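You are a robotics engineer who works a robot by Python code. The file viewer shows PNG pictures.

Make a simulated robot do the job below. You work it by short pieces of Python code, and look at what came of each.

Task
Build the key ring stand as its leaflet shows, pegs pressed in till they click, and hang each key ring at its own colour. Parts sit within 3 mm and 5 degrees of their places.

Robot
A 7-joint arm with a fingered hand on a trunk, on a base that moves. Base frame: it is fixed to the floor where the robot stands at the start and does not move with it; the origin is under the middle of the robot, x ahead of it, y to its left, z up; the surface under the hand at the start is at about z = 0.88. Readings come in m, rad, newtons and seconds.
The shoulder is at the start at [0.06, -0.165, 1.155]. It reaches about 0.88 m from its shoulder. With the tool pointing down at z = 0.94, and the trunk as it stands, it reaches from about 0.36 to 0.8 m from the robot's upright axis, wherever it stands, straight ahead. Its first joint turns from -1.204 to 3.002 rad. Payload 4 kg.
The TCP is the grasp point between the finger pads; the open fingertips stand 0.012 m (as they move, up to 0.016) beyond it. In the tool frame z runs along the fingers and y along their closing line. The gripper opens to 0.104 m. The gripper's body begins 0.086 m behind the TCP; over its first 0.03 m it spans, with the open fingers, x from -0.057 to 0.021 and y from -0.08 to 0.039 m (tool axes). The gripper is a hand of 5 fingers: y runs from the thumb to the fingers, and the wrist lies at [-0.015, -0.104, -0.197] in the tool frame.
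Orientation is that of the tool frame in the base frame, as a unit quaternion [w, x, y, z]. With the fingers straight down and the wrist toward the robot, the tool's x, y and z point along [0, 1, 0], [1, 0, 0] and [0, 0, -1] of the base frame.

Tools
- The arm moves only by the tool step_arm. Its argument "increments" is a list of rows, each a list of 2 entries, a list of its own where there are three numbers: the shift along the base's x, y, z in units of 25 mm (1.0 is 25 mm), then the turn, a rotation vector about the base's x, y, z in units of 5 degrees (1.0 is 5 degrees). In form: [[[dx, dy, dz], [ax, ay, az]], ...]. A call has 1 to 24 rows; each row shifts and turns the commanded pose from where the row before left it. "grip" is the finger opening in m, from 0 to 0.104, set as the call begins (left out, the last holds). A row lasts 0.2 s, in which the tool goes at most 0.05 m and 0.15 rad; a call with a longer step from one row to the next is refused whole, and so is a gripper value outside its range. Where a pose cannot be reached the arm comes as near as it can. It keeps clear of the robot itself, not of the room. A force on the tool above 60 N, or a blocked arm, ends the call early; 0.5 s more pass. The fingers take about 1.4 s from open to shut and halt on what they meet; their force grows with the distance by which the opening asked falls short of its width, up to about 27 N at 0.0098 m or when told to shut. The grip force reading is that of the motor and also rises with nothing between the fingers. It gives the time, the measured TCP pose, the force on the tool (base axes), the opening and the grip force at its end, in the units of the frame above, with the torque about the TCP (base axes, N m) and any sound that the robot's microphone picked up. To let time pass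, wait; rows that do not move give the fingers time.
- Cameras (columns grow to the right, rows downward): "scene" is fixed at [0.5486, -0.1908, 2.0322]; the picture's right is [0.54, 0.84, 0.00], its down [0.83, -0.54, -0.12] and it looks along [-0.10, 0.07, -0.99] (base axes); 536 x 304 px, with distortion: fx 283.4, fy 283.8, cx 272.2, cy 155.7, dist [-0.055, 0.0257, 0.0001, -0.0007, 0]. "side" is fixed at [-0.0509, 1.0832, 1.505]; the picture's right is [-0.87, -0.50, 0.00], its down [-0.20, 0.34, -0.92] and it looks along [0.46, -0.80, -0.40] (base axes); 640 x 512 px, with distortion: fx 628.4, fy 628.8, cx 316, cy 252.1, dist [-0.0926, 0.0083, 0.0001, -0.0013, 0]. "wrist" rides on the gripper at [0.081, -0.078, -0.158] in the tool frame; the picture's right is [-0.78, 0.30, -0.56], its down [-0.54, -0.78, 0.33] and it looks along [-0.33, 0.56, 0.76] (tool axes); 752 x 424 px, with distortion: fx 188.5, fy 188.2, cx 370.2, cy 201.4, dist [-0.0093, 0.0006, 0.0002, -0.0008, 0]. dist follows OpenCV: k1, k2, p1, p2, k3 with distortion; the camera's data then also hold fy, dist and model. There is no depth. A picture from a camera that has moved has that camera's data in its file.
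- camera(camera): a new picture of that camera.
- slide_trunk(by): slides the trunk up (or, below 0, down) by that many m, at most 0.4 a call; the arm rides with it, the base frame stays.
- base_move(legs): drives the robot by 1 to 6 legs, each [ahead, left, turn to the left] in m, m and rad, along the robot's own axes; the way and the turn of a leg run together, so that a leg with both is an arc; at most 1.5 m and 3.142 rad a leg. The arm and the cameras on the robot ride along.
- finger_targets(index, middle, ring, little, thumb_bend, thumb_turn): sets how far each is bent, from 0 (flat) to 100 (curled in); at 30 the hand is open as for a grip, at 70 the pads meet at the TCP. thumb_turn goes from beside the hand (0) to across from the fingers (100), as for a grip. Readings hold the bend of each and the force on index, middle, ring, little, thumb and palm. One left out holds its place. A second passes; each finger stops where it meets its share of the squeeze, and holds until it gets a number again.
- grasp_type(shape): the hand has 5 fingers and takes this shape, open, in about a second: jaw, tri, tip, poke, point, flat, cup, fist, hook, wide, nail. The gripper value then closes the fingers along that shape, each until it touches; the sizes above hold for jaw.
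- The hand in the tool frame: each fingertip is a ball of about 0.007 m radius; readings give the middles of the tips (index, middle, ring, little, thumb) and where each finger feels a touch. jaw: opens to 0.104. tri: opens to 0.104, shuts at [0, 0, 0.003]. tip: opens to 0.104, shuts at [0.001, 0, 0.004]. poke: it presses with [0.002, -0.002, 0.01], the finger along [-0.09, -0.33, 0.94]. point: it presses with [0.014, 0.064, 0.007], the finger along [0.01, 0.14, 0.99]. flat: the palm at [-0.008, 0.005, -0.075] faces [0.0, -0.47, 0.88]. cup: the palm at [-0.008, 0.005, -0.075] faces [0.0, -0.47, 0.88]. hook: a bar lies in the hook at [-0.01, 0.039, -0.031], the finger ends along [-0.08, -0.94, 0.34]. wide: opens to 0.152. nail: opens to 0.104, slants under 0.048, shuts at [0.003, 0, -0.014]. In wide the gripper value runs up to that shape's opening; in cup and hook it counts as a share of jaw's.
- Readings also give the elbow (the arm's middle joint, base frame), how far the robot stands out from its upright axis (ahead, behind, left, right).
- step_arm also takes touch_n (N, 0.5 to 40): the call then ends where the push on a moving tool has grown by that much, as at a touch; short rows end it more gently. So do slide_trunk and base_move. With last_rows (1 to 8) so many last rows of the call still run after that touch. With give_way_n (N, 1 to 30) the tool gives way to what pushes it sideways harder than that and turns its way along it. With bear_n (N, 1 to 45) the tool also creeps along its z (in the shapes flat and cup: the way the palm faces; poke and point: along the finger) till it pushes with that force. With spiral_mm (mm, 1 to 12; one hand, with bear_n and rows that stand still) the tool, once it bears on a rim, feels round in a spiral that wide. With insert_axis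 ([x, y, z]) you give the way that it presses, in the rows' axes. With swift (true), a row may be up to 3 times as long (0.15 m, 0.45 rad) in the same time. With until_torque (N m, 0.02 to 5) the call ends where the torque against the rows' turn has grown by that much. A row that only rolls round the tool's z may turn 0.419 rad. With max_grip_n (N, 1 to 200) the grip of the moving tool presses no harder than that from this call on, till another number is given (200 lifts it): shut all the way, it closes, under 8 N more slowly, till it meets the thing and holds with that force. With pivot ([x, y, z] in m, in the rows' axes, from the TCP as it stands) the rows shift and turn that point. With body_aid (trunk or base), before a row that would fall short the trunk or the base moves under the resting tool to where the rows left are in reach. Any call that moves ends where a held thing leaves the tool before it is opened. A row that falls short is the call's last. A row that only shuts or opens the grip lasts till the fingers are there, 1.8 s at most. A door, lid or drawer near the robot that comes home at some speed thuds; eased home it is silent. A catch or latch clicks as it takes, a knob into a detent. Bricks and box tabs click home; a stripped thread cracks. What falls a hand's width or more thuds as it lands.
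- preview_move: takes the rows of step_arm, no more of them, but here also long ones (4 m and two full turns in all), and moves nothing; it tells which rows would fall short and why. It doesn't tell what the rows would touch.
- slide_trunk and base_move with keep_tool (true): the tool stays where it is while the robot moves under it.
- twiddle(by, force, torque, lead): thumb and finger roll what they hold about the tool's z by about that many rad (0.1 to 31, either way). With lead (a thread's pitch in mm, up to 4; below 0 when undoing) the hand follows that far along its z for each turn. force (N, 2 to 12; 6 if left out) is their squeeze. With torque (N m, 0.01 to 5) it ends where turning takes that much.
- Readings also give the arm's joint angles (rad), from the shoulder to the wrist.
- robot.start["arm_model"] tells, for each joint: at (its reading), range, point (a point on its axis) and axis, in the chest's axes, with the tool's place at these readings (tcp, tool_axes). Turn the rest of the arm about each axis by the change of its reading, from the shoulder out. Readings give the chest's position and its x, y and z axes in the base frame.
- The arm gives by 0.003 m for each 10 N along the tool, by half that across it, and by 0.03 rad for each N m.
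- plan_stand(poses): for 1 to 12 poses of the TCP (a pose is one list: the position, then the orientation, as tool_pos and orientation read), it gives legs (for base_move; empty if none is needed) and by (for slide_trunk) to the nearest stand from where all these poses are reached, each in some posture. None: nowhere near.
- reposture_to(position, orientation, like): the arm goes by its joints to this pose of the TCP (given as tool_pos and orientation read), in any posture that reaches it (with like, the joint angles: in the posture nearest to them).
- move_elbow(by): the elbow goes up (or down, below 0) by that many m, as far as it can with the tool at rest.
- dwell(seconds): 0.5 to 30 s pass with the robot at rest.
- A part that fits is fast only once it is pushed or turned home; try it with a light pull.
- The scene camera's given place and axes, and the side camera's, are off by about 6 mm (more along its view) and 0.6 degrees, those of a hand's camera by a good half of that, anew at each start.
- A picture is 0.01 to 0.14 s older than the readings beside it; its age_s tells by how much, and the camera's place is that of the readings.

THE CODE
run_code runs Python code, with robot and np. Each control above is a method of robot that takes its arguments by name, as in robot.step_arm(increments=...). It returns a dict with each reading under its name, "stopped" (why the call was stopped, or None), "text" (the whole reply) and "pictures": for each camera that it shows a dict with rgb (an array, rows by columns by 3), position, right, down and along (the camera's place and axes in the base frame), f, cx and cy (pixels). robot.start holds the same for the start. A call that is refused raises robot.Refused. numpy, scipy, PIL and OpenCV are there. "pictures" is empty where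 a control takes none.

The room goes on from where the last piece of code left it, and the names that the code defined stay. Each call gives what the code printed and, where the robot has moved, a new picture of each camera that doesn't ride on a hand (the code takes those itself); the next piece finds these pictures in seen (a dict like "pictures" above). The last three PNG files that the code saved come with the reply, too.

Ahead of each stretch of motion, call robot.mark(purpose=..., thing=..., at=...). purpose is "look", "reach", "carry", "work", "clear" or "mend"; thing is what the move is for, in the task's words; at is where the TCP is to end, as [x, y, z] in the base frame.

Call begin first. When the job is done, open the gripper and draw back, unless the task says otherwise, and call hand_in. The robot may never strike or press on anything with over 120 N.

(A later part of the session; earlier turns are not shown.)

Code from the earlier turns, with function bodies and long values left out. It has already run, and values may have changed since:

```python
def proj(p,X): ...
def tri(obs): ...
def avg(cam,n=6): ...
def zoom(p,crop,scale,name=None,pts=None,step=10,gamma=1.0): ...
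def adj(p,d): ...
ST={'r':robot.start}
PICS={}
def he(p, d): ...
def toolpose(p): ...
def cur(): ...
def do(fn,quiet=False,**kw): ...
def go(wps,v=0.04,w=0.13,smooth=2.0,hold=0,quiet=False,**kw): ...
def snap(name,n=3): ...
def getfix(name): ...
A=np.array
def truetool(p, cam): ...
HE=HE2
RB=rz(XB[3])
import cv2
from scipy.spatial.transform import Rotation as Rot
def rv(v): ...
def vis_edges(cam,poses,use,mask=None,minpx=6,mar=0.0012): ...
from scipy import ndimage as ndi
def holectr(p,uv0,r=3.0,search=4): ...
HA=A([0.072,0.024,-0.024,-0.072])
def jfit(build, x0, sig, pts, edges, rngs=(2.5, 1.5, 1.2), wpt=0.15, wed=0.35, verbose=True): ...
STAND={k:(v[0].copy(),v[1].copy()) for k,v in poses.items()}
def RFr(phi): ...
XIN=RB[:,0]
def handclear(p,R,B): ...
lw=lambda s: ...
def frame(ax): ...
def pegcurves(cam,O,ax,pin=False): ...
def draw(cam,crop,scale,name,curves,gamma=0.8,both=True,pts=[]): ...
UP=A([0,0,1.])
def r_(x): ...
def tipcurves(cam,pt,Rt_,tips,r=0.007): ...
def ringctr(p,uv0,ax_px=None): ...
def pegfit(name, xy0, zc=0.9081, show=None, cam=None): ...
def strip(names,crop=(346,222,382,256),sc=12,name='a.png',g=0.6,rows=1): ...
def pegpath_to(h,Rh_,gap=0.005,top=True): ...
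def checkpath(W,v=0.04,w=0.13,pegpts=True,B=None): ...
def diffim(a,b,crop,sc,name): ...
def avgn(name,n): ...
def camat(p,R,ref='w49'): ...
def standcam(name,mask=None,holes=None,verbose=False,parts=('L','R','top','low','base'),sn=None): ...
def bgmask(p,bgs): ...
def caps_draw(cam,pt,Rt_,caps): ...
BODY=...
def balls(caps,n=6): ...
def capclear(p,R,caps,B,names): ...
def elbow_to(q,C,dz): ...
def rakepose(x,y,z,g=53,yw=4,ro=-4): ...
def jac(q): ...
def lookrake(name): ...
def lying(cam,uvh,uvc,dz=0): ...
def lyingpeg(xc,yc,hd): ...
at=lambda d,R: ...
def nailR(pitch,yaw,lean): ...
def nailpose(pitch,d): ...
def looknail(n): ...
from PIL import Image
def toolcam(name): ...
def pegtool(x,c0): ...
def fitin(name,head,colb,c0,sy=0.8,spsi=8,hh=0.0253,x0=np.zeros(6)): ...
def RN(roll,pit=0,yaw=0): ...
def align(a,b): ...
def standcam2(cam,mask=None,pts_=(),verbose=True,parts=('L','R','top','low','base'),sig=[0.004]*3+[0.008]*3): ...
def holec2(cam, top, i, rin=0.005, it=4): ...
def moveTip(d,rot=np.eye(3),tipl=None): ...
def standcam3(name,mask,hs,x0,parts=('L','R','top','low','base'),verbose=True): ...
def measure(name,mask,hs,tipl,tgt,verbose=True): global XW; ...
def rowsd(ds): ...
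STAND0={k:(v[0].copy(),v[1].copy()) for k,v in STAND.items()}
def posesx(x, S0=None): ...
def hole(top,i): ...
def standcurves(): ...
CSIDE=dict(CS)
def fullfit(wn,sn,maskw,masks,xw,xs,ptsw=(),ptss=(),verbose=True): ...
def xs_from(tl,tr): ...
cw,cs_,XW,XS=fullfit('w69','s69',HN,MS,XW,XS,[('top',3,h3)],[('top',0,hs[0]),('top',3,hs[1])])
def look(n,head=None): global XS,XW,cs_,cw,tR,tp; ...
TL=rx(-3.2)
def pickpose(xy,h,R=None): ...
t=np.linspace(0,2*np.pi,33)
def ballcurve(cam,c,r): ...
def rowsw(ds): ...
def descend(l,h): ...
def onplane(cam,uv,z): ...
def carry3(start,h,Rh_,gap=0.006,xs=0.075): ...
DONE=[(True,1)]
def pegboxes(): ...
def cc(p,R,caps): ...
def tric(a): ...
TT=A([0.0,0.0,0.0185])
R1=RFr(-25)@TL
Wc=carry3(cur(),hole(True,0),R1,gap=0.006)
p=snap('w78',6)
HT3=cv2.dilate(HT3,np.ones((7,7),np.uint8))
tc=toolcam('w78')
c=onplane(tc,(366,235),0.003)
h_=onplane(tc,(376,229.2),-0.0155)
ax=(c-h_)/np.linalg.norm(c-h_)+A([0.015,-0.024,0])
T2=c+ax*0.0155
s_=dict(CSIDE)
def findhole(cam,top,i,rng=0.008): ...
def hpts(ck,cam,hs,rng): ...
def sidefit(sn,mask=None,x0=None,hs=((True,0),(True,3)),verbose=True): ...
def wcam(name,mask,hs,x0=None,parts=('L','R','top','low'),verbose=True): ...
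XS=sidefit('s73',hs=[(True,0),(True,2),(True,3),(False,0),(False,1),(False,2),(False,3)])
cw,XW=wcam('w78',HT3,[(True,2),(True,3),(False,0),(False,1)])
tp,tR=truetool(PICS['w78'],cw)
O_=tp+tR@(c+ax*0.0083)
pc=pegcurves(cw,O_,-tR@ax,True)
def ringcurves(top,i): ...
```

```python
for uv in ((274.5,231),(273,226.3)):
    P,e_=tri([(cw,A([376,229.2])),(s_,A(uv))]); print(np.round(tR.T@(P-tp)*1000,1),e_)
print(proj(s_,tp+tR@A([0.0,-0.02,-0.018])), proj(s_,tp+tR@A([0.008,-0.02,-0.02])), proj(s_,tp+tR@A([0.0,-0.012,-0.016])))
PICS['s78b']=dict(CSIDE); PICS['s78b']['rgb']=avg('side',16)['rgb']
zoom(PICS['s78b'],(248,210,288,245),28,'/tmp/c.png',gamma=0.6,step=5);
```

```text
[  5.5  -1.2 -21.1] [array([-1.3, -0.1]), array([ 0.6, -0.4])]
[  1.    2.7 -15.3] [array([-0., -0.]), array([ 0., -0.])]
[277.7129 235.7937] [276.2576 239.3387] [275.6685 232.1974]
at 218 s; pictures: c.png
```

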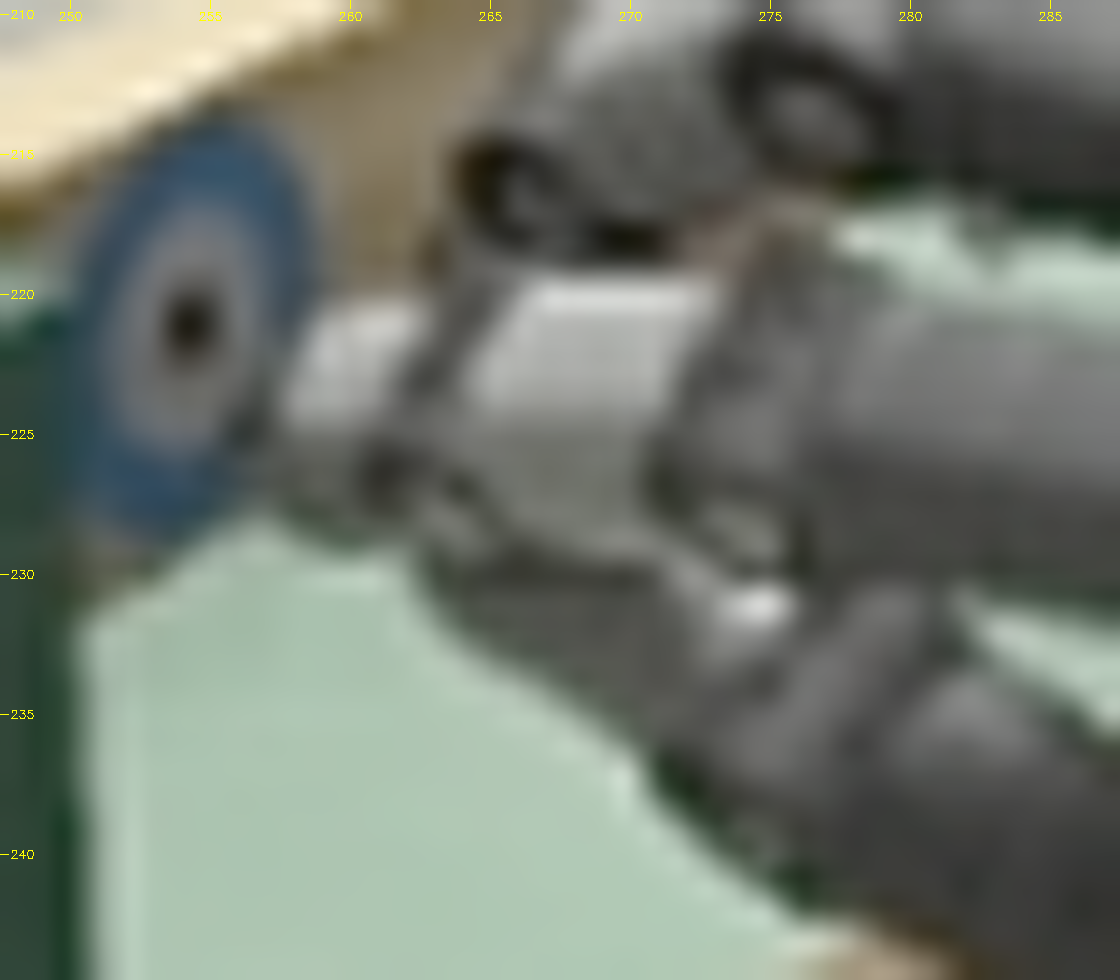

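```python
robot.mark(purpose='work',thing='silver peg',at=[float(x) for x in np.round(cur()[0]+XIN*0.026,4)])
r=do('step_arm',increments=rowsd([[2.5,-0.9,-0.1],[2.5,0,0],[1.8,0,0],[1.5,0,0],[1.5,0,0.1],[2,0,0.2],[2,0,0.2],[2,0,0.2],[1.5,0,0],[1.2,0,0],[1,0,0]]),touch_n=4)
def look3(n,top,i,xs0,hw,hsd,tipl,mask=None):
    global cw,XW,XS,tp,tR,cs_
    wn,sn='w%d'%n,'s%d'%n
    if wn not in PICS: snap(wn,6); PICS[sn]=getfix('s')
    mask=HT3 if mask is None else mask
    s_=dict(CSIDE); s_['rgb']=PICS[sn]['rgb']; w0=he(PICS[wn],HE); pt,Rt=toolpose(PICS[wn])
    ms=np.zeros((512,640),np.uint8)
    for a,b,rad in BODY+tric(0.012):
        ua,ub=proj(s_,pt+Rt@A(a)),proj(s_,pt+Rt@A(b)); cv2.line(ms,tuple(np.round(ua).astype(int).tolist()),tuple(np.round(ub).astype(int).tolist()),1,int(2*(rad+0.006)*650))
    STAND.update(posesx(xs0)); x=np.r_[XW,xs0]
    sig=[0.0015]*3+[0.003]*3+[0.015,0.015,0.008,0.008]+([0.003,0.0015,0.0007,0.004,0.015,0.015])*2
    build=lambda x:({'w':adj(w0,x[:6]),'s':s_},posesx(x[6:]))
    vis=[(t_,j) for t_,j in hsd if not ms[tuple(np.round(proj(s_,hole(t_,j)))[::-1].astype(int))]]
    pl=hpts('w',adj(w0,XW),hw,0.008)+hpts('s',s_,vis,0.007)
    x=jfit(build,x,sig,pl,{},rngs=(),verbose=False)
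    cams,P=build(x); parts=('L','R','top','low','base')
    E={'w':vis_edges(cams['w'],P,parts,mask),'s':vis_edges(s_,P,parts,ms)}
    x=jfit(build,x,sig,pl,E,verbose=True)
    XW,XS=x[:6],x[6:]; cams,P=build(x); STAND.update(P); cw,cs_=cams['w'],s_
    print('cam',np.round(XW*1000,1),'tilts',np.round(XS[:4]*1000,1),'top',np.round(XS[4:10]*1000,1),'low',np.round(XS[10:]*1000,1))
    tp,tR=truetool(PICS[wn],cw); rel=RB.T@(tp+tR@tipl-hole(top,i)); print('tip rel',np.round(rel*1000,1))
    draw(cw,(335,210,395,265),13,'/tmp/a.png',ringcurves(top,i),gamma=0.7)
    c_=np.round(proj(s_,hole(top,i))).astype(int); zoom(s_,(c_[0]-20,c_[1]-22,c_[0]+40,c_[1]+26),14,'/tmp/c.png',gamma=0.7,step=5)
    return rel
ALLH=[(t_,j) for t_ in (True,False) for j in range(4)]
def free(): return [h for h in ALLH if h not in DONE]
rel=look3(79,True,0,xs_from(0.033,0.022),[(True,2),(True,3),(False,0),(False,1)],[h for h in free() if h!=(True,0)],T2)
```

```text
t 220.7 | stopped None | tool_pos [0.5261, 0.273, 1.1263] | ft_force [-3.4, -0.5, 1.1] | moment [0.0, -0.03, -0.03] | width 0.0032 | grip_force 11.4 | finger forces [9.5, 9.1, 0.1, 0.0, 10.0, 0.1] | joint angles [1.253, -0.04, -1.595, 1.482, -0.979, -1.316, 1.264] | elbow [0.2982, -0.0996, 1.0477]
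    touch : [[0.0055, 0.0063, 0.0036], [-0.0045, 0.0039, 0.004], None, None, [0.0007, -0.0027, 0.0028]]
code75:61: RuntimeWarning: invalid value encountered in cast
  ii=np.clip(np.round(uv).astype(int),0,[w_-1,h-1]); bad|=mask[ii[:,1],ii[:,0]]>0
pt res [[-0.07, -0.01], [-0.09, 0.1], [-0.52, -0.4], [-0.19, 0.08], [-0.07, -0.1], [0.03, 0.08]]
{('w', 'L'): (129, 0.14), ('w', 'R'): (52, 0.11), ('w', 'top'): (121, 0.07), ('w', 'low'): (144, 0.38), ('s', 'L'): (127, 0.17), ('s', 'R'): (24, 0.35), ('s', 'top'): (54, 0.11), ('s', 'low'): (36, 0.29), ('s', 'base'): (45, 0.29)}
cam [-2.5 -0.2  2.8 -3.  -1.2  0.9] tilts [32.9 27.1 -0.   1.2] top [ 6.7  0.5  0.7  0.1  2.6 -4.7] low [  3.4  -0.5   2.6   2.7 -13.3 -10.4]
tip rel [ 2.4 -1.5  0.6]
at 221 s; pictures: scene, side, a.png, c.png
```

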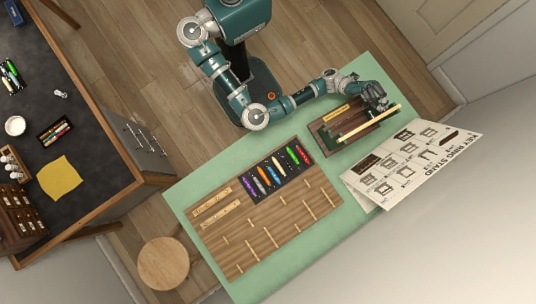

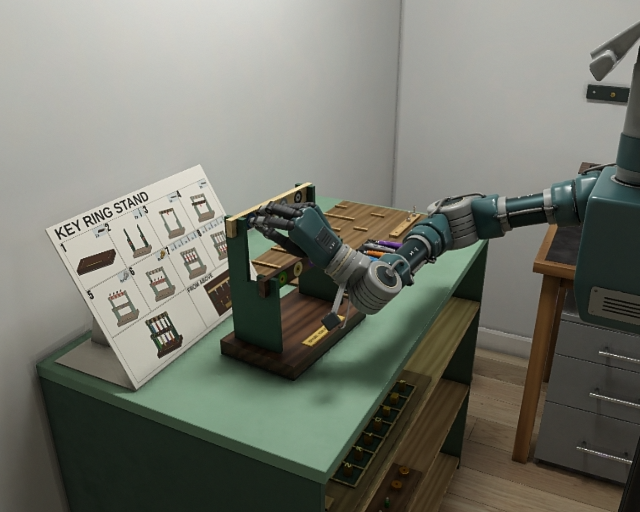

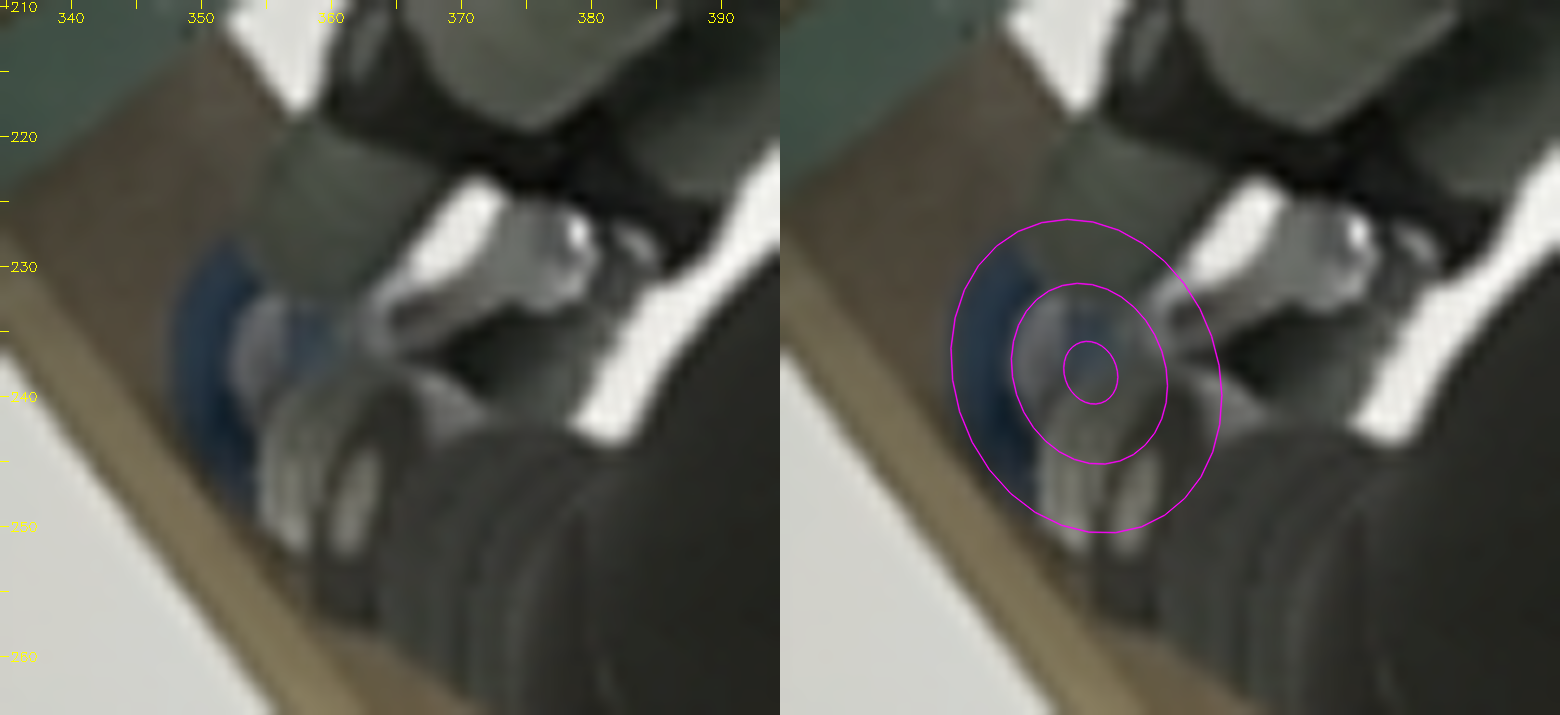

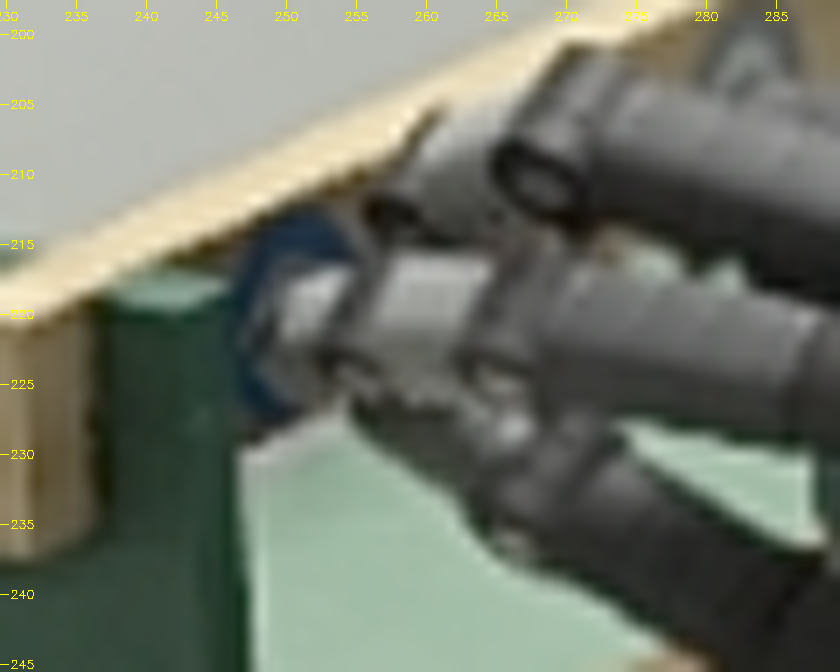

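```python
r=do('step_arm',increments=rowsd([[1.3,0.5,0],[1.3,0.4,0],[1.3,0,0],[1.3,0,0],[1.2,0,0],[1.0,0,0],[0.8,0,0]]+[[0,0,0]]*2),touch_n=10)
print('heard',r.get('heard'))
rel=look3(80,True,0,XS,[(True,2),(True,3),(False,0),(False,1)],[h for h in free() if h!=(True,0)],T2)
```

```text
t 222.7 | stopped None | tool_pos [0.53, 0.274, 1.128] | ft_force [-6.8, 0.3, 0.5] | moment [0.01, -0.02, 0.01] | width 0.0036 | grip_force 12.1 | finger forces [10.1, 10.2, 0.0, 0.1, 10.1, 0.1] | joint angles [1.253, -0.045, -1.592, 1.457, -0.983, -1.299, 1.279] | elbow [0.3004, -0.1002, 1.0474]
    mean force : [-7.47, -0.41, 0.15]
    touch : [[0.0054, 0.0066, 0.0041], [-0.0047, 0.0039, 0.0033], None, None, [-0.0001, -0.0031, 0.0036]]
heard None
pt res [[-0.06, -0.07], [0.03, 0.05], [-0.33, -0.27], [-0.28, -0.06], [0.12, -0.1]]
{('w', 'L'): (124, 0.14), ('w', 'R'): (53, 0.14), ('w', 'top'): (131, 0.09), ('w', 'low'): (158, 0.33), ('s', 'L'): (109, 0.16), ('s', 'R'): (24, 0.24), ('s', 'top'): (49, 0.1), ('s', 'low'): (35, 0.43), ('s', 'base'): (48, 0.3)}
cam [-3.7  0.4  2.7 -2.6  0.2 -0.3] tilts [43.1 31.  -7.5 -6.1] top [  8.7   2.5   0.7  -0.1  16.6 -15.5] low [  4.9   0.4   3.3   3.  -39.1  -9.5]
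tip rel [ 5.3 -1.7  0.6]
at 223 s; pictures: scene, side, a.png, c.png
```

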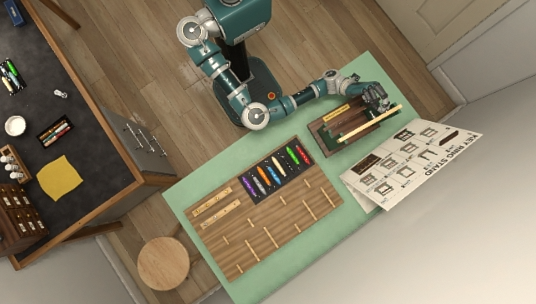

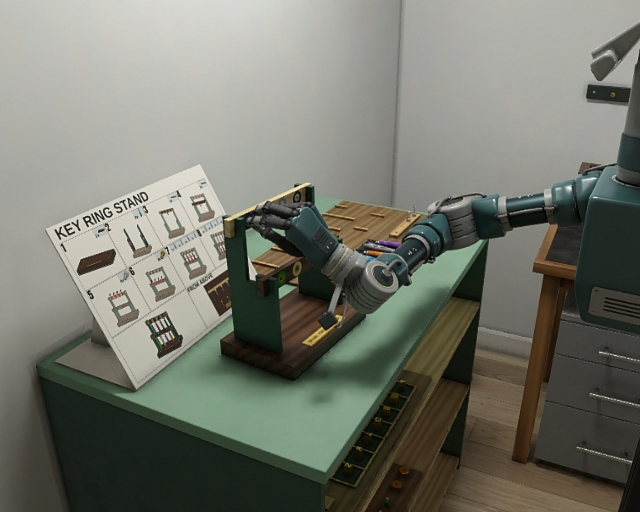

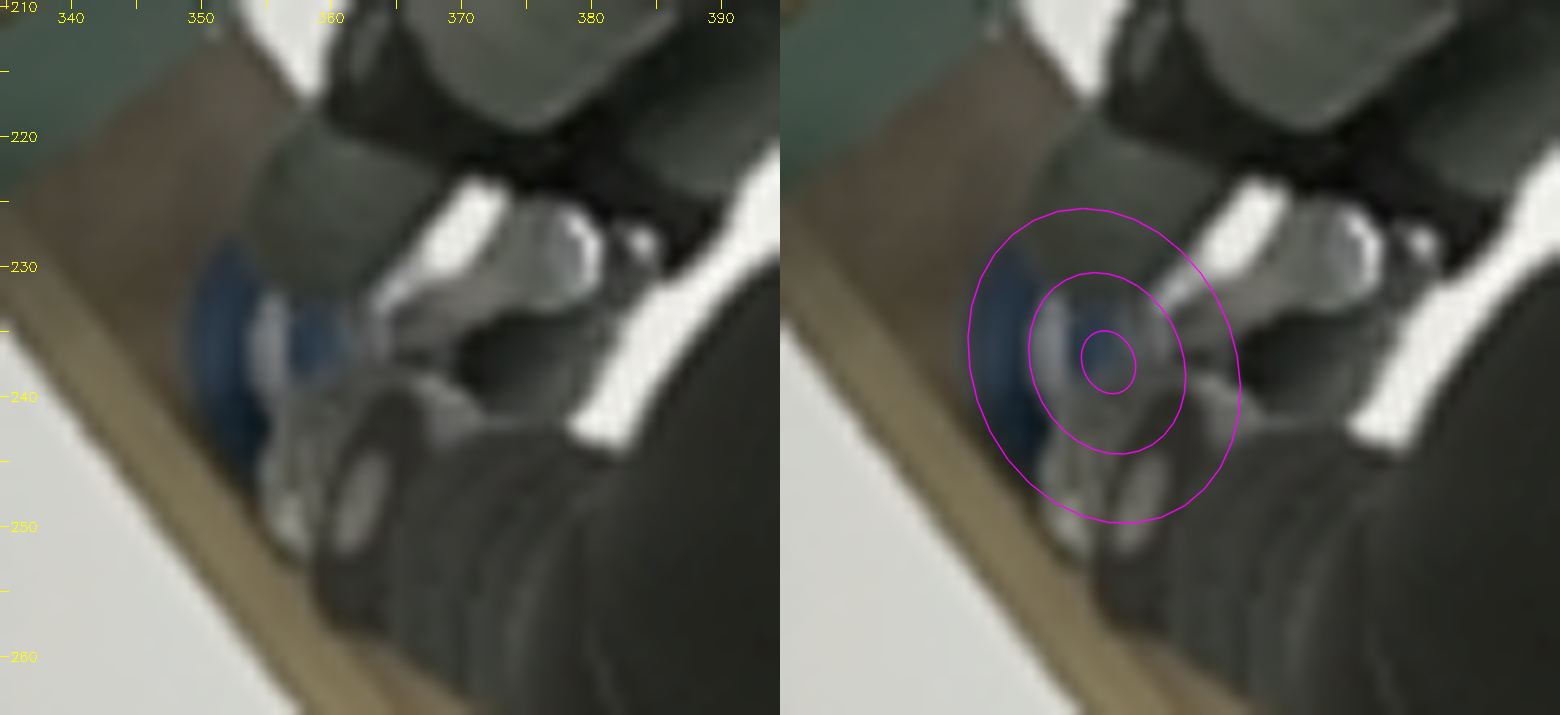

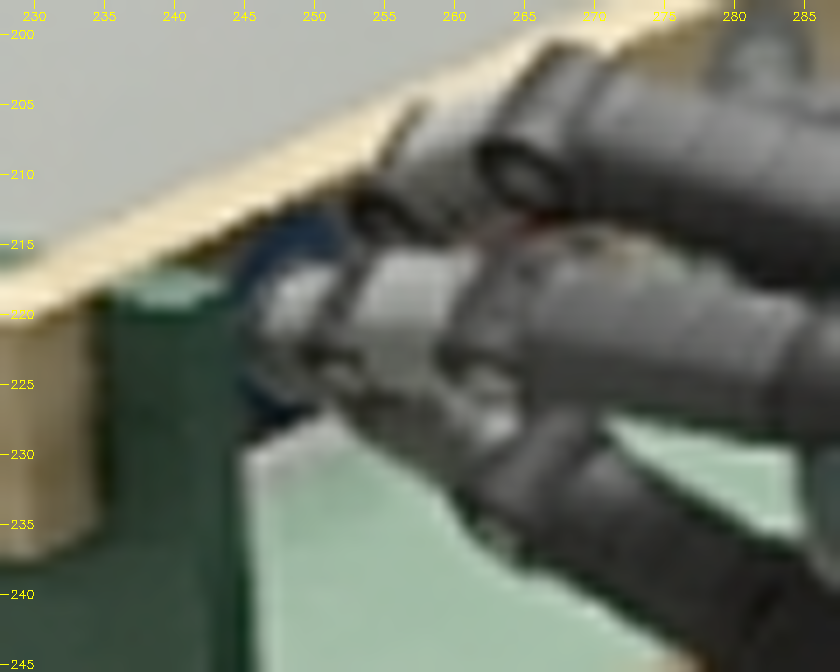

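```python
r=do('step_arm',increments=rowsd([[1.2,0,0],[1.2,0,0],[1.0,0,0],[0.8,0,0]]+[[0,0,0]]*2),touch_n=6)
print('heard',r.get('heard'))
rel=look3(81,True,0,XS,[(True,2),(True,3),(False,0),(False,1)],[h for h in free() if h!=(True,0)],T2)
```

```text
t 224.1 | stopped None | tool_pos [0.534, 0.275, 1.1282] | ft_force [-8.9, -0.8, -0.3] | moment [-0.01, 0.02, -0.03] | width 0.0037 | grip_force 12.2 | finger forces [10.0, 11.0, 0.0, 0.0, 11.9, 0.0] | joint angles [1.255, -0.049, -1.588, 1.442, -0.983, -1.29, 1.288] | elbow [0.2998, -0.0968, 1.0502]
    mean force : [-8.71, -1.39, 0.44]
    touch : [[0.0053, 0.0064, 0.0041], [-0.0052, 0.004, 0.0046], None, None, [0.0007, -0.0038, 0.004]]
heard None
pt res [[-0.02, -0.08], [0.03, 0.05], [-0.14, -0.2], [-0.38, -0.03], [-0.09, -0.15]]
{('w', 'L'): (120, 0.16), ('w', 'R'): (20, 0.4), ('w', 'top'): (127, 0.08), ('w', 'low'): (140, 0.34), ('s', 'L'): (116, 0.2), ('s', 'R'): (21, 0.55), ('s', 'top'): (46, 0.13), ('s', 'low'): (37, 0.49), ('s', 'base'): (47, 0.46)}
cam [-2.9  0.9  2.8 -2.7  3.3  0.9] tilts [ 58.7  21.5  -9.1 -11.5] top [ 13.4   2.9   0.8   0.7  24.7 -10.8] low [  7.9   0.7   4.6   3.5 -43.4  -1.5]
tip rel [ 5.5 -1.6  0.5]
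at 224 s; pictures: scene, side, a.png, c.png
```

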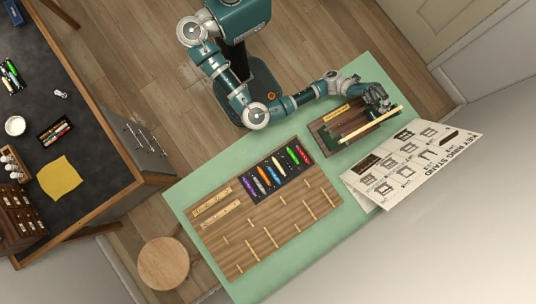

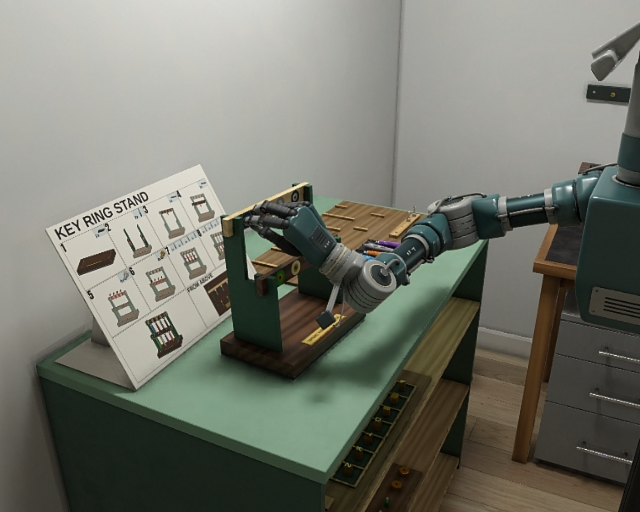

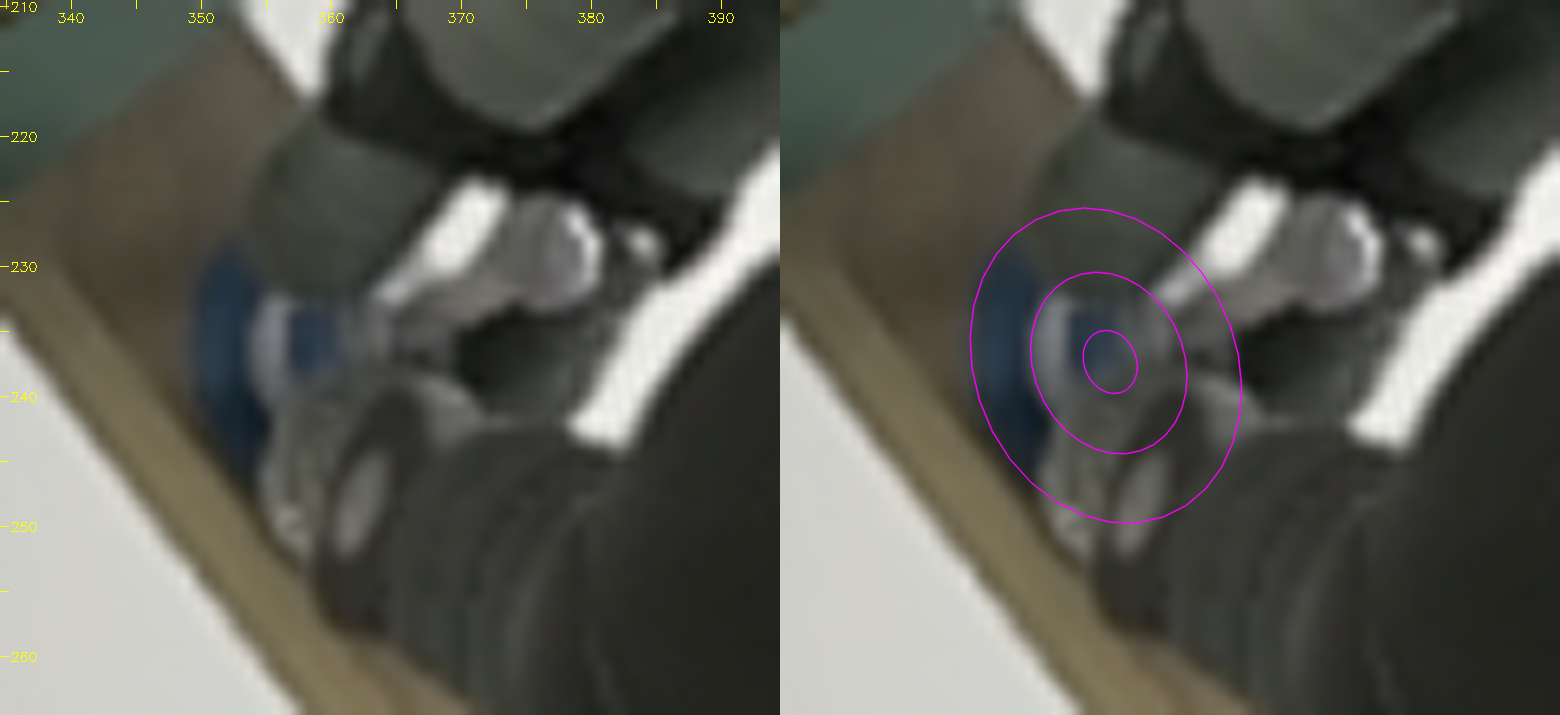

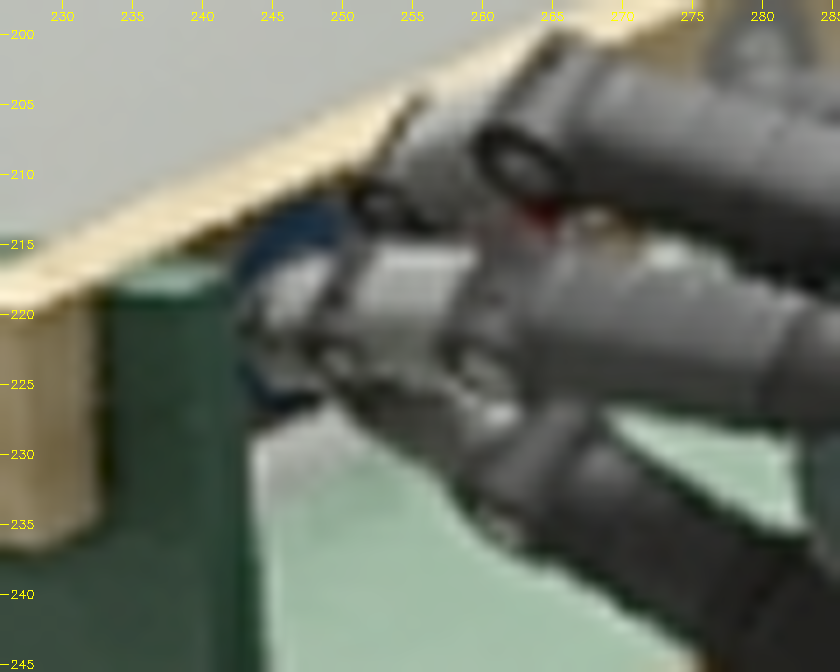

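```python
a=zoom(PICS['s78'],(210,260,380,390),7,gamma=0.6,step=0); b=zoom(PICS['s81'],(210,260,380,390),7,gamma=0.6,step=0)
ga=a.mean(2); gb=b.mean(2); Image.fromarray(np.dstack([ga,gb,gb]).astype(np.uint8)).save('/tmp/b.png')
def basefit(sn):
    s_=dict(CSIDE); s_['rgb']=PICS[sn]['rgb']
    def build(x):
        P=dict(STAND); O,R=STAND0['base']; P['base']=(O+RB@x[:3],Rot.from_rotvec(RB@x[3:]).as_matrix()@R); return {'s':s_},P
    ms=np.zeros((512,640),np.uint8); cv2.rectangle(ms,(300,200),(420,335),1,-1)
    x=jfit(build,np.zeros(6),[0.002,0.001,0.002,0.003,0.03,0.01],[],{'s':vis_edges(s_,STAND,('base',),ms)},verbose=False)
    print(sn,np.round(x*1000,1),np.round(jfit.sd*1000,1))
for n in ('s73','s78','s79','s80','s81','s71'): basefit(n)
```

```text
s73 [-0.2  0.1 -0.3  0.  -4.6  0.8] [0.8 0.9 0.8 2.7 3.1 3.6]
s78 [-0.3  0.1 -0.3  0.2 -5.4  1.7] [0.8 0.9 0.8 2.7 3.1 3.6]
s79 [-0.4  0.  -0.4  0.3 -6.4  1.4] [0.8 0.9 0.8 2.7 3.1 3.6]
s80 [-0.5  0.1 -0.4  0.3 -6.6  1.5] [0.8 0.9 0.8 2.7 3.1 3.6]
s81 [ 0.1 -0.1  0.7  0.2  9.1  0.4] [0.8 0.9 0.8 2.7 3.1 3.6]
s71 [-0.3  0.1 -0.3  0.1 -4.2  0.3] [0.8 0.9 0.8 2.7 3.1 3.6]
at 224 s; pictures: b.png
```

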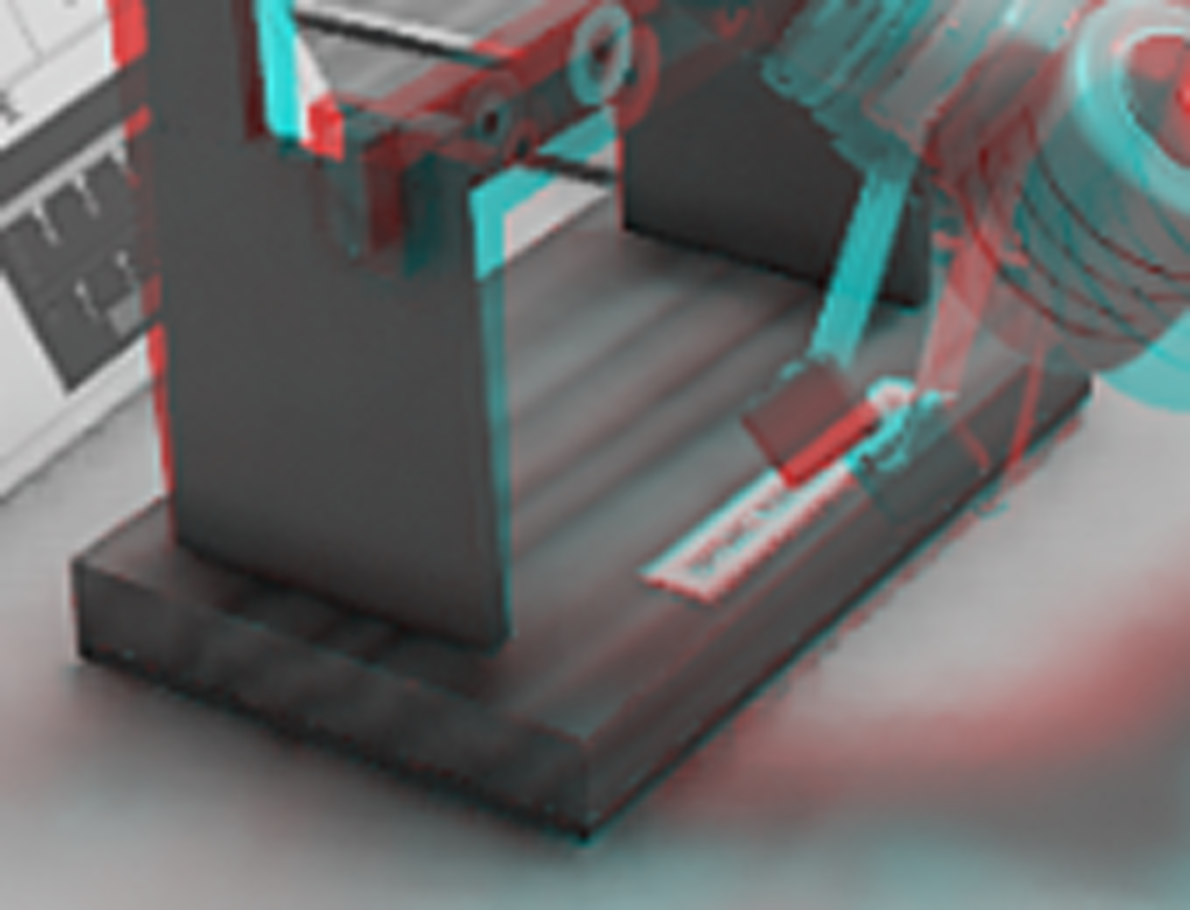

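```python
rot=Rot.from_rotvec(RB[:,1]*np.radians(2.5)+UP*np.radians(1.5)).as_matrix()
w_=moveTip([-0.0008,-0.003,0],rot,A([0,0,0.013]))
r=go([w_],v=0.0012,w=0.02,smooth=0.5,hold=2,max_grip_n=8)
print('heard',r.get('heard'))
rel=look3(82,True,0,XS,[(True,2),(True,3),(False,0),(False,1)],[h for h in free() if h!=(True,0)],T2); basefit('s82')
```

```text
t 225.4 | stopped None | tool_pos [0.5338, 0.2722, 1.1288] | ft_force [-7.8, 1.4, -1.0] | moment [-0.01, 0.02, 0.04] | width 0.003 | grip_force 8.2 | finger forces [7.8, 5.8, 0.0, 0.0, 10.6, 0.0] | joint angles [1.258, -0.023, -1.571, 1.485, -0.941, -1.26, 1.279] | elbow [0.3011, -0.1049, 1.0498]
    mean force : [-8.44, 1.74, -0.73]
    touch : [[0.0067, 0.0065, 0.0041], [-0.0042, 0.0047, 0.003], None, None, [0.001, -0.005, 0.0043]]
   err mm [-4.3  3.1 -1.4] deg [-0.05 -0.19  0.57]
heard None
pt res [[-0.1, -0.09], [-0.04, 0.1], [-0.46, -0.28], [-0.07, 0.23], [0.09, -0.12], [-0.14, 0.07]]
{('w', 'L'): (131, 0.15), ('w', 'R'): (22, 0.36), ('w', 'top'): (126, 0.06), ('w', 'low'): (113, 0.16), ('s', 'L'): (121, 0.19), ('s', 'R'): (15, 0.46), ('s', 'top'): (41, 0.12), ('s', 'low'): (43, 0.21), ('s', 'base'): (48, 0.33)}
cam [-1.9  0.7  2.1 -1.2 -0.8  3.4] tilts [ 55.9  12.6  -6.  -11. ] top [12.1  2.   0.9  1.4  7.8 -7.5] low [ 6.9  0.3  4.3  3.6 40.8 -7.6]
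tip rel [ 6.1 -1.6  0.4]
s82 [ 0.1 -0.2  0.6  0.1  6.6  0.7] [0.8 0.9 0.8 2.7 3.1 3.6]
at 225 s; pictures: scene, side, a.png, c.png
```

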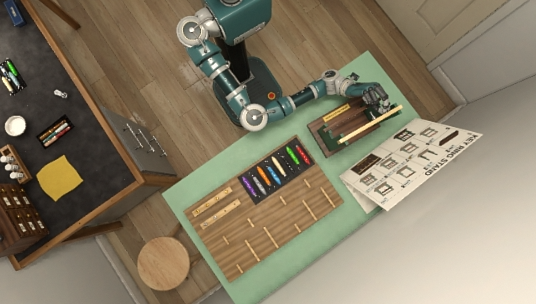

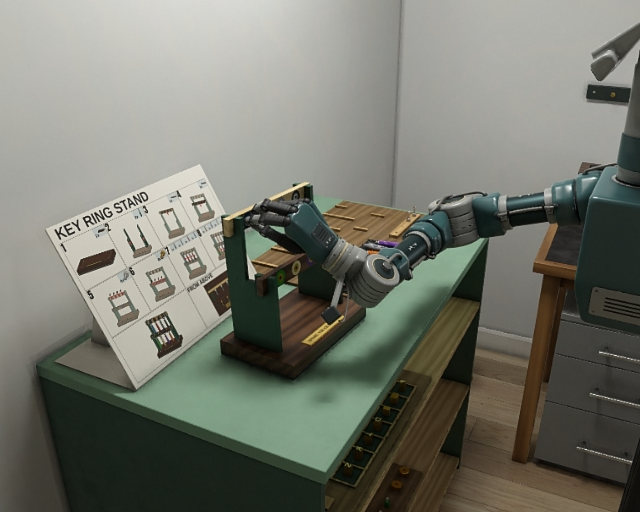

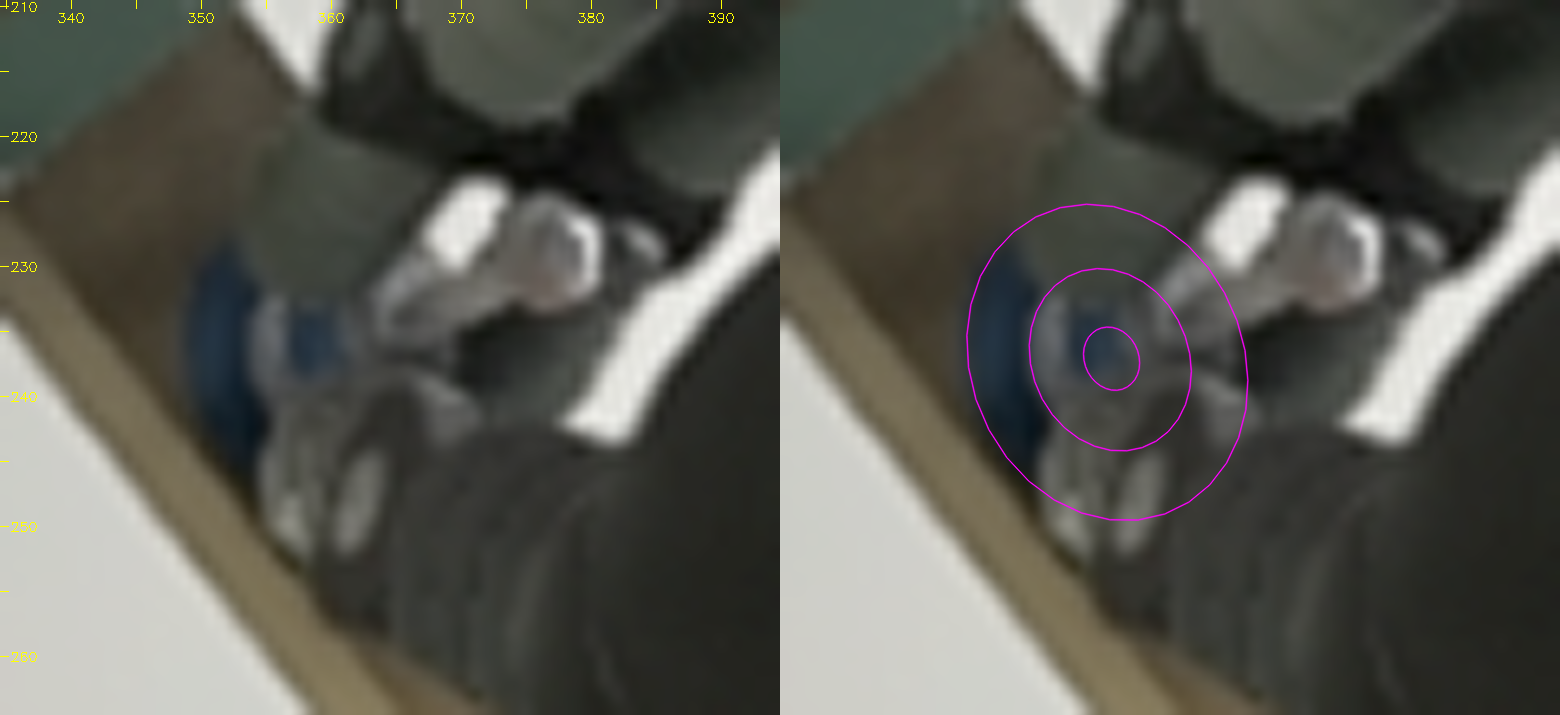

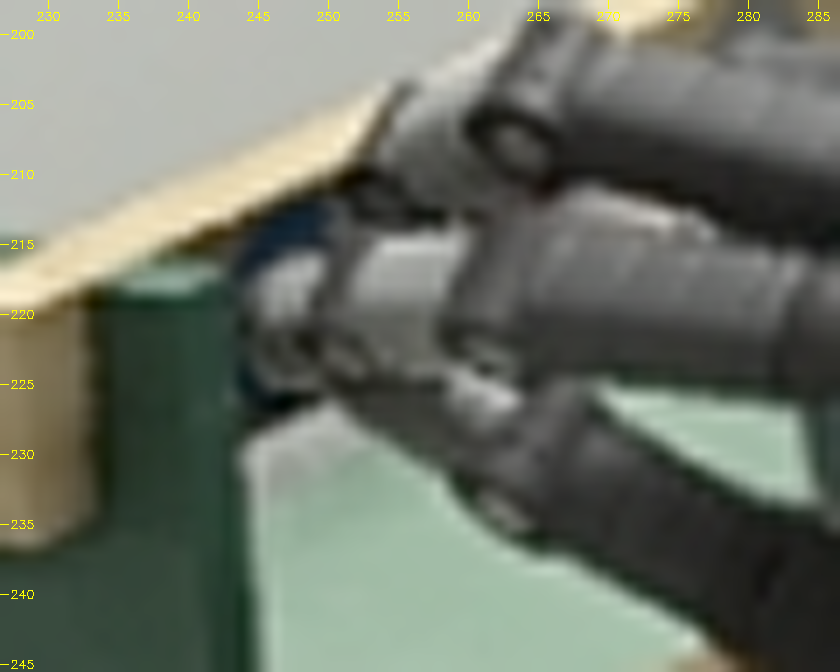

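```python
axw=-STAND['top'][1][:,2]; print(axw)
rot=Rot.from_rotvec(axw*np.radians(12)).as_matrix()
w_=moveTip([0.0008,0.0012,-0.0004],rot,A([0,0.001,0.012]))
r=go([w_],v=0.002,w=0.045,smooth=0.5,hold=2)
print('heard',r.get('heard'))
rel=look3(83,True,0,XS,[(True,2),(True,3),(False,0),(False,1)],[h for h in free() if h!=(True,0)],T2); basefit('s83')
```

```text
[ 0.9989 -0.0473 -0.0078]
t 227.1 | stopped None | tool_pos [0.5343, 0.2737, 1.1274] | ft_force [-8.8, 0.8, -0.4] | moment [-0.03, 0.01, 0.02] | width 0.0022 | grip_force 8.0 | finger forces [10.1, 8.1, 0.0, 0.1, 12.3, 0.0] | joint angles [1.21, -0.086, -1.55, 1.396, -1.035, -1.356, 1.464] | elbow [0.2917, -0.0846, 1.0351]
    mean force : [-8.52, -0.3, -1.21]
    touch : [[0.0058, 0.0079, 0.0033], [-0.0051, 0.0053, 0.0041], None, None, [0.0013, -0.0049, 0.0073]]
   err mm [-3.7  1.4 -1.2] deg [-0.13 -0.11  0.73]
heard None
pt res [[-0.02, -0.02], [-0.07, 0.15], [-0.18, -0.13], [-0.01, -0.05], [0.0, -0.24]]
{('w', 'L'): (197, 0.15), ('w', 'R'): (17, 0.26), ('w', 'top'): (80, 0.1), ('w', 'low'): (149, 0.16), ('s', 'L'): (118, 0.17), ('s', 'R'): (16, 0.53), ('s', 'top'): (43, 0.16), ('s', 'low'): (33, 0.17), ('s', 'base'): (49, 0.59)}
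cam [-2.2  0.8  1.2 -4.2 -2.5  1.2] tilts [60.6 20.2 -7.9 -4.2] top [13.1  2.6  1.2  0.7  5.  -9.8] low [ 7.6  0.6  5.   2.2 77.9 -3.6]
tip rel [ 6.  -2.4 -0.8]
s83 [ 0.3 -0.1  0.8  0.1 10.2 -0.4] [0.8 0.9 0.8 2.7 3.1 3.6]
at 227 s; pictures: scene, side, a.png, c.png
```

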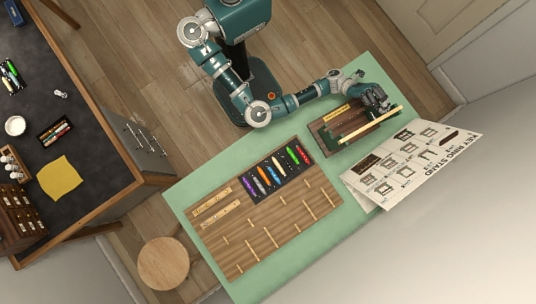

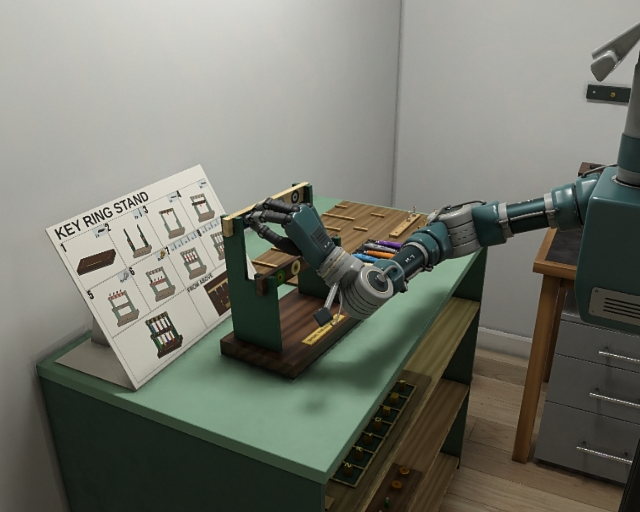

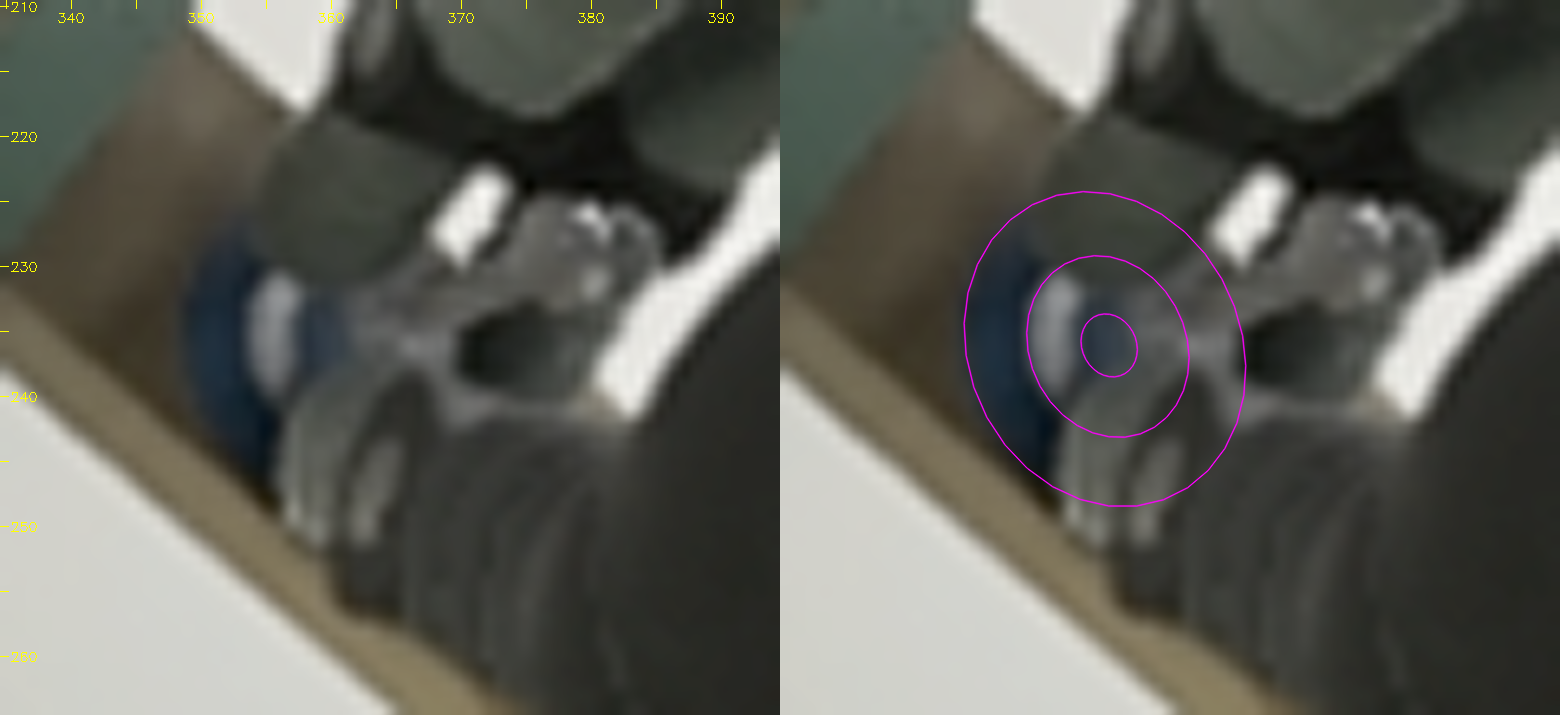

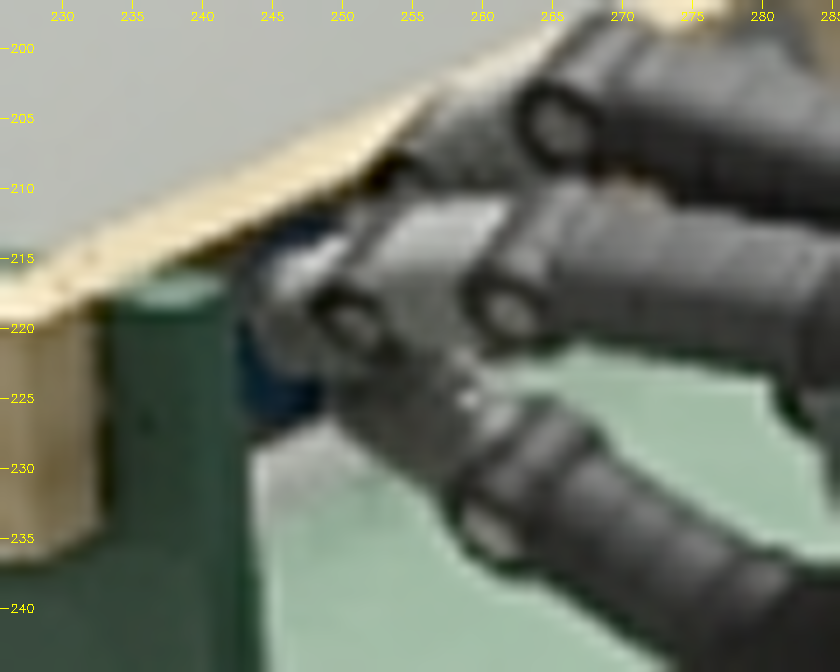

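```python
rot=Rot.from_rotvec(-RB[:,1]*np.radians(2.5)).as_matrix()
w_=moveTip([-0.0195,-0.0015,-0.0003],rot,A([0,0.001,0.012]))
robot.mark(purpose='mend',thing='silver peg',at=[float(x) for x in np.round(w_[0],4)])
r=go([w_],v=0.003,w=0.045,smooth=1.0,hold=2)
rel=look3(84,True,0,xs_from(0.0,0.0),[(True,2),(True,3),(False,0),(False,1)],[h for h in free() if h!=(True,0)],T2); basefit('s84')
```

```text
t 229.2 | stopped None | tool_pos [0.5203, 0.2728, 1.127] | ft_force [-0.1, -0.8, -0.3] | moment [-0.01, 0.03, -0.02] | width 0.0025 | grip_force 7.9 | finger forces [8.2, 7.8, 0.1, 0.0, 6.7, 0.0] | joint angles [1.196, -0.079, -1.567, 1.436, -1.079, -1.391, 1.442] | elbow [0.2911, -0.0877, 1.0297]
    mean force : [-0.49, 0.24, -0.77]
    touch : [[0.0045, 0.0077, 0.0036], [-0.0053, 0.0054, 0.0036], None, None, [0.0001, -0.0014, 0.0024]]
   err mm [ 1.5 -0.1 -2.4] deg [-0.15  0.32  0.45]
pt res [[0.06, -0.0], [0.04, 0.03], [-0.23, -0.29], [-0.01, 0.01], [-0.19, 0.04], [-0.05, -0.05]]
{('w', 'L'): (194, 0.1), ('w', 'R'): (53, 0.13), ('w', 'top'): (87, 0.07), ('w', 'low'): (137, 0.11), ('s', 'L'): (127, 0.16), ('s', 'R'): (22, 0.34), ('s', 'top'): (49, 0.11), ('s', 'low'): (36, 0.15), ('s', 'base'): (44, 0.3)}
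cam [-3.   1.9  2.1 -5.1 -7.  -1.8] tilts [-2.8 -7.4  1.4  3. ] top [-1.8  0.1  1.2  5.2 -3.5 -2. ] low [-1.1 -0.6  0.2 -2.8 13.9 -4.1]
tip rel [ 5.7 -2.2 -0.8]
s84 [-0.2  0.1 -0.4 -0.  -6.9  2.4] [0.8 0.9 0.8 2.7 3.2 3.8]
at 229 s; pictures: scene, side, a.png, c.png
```

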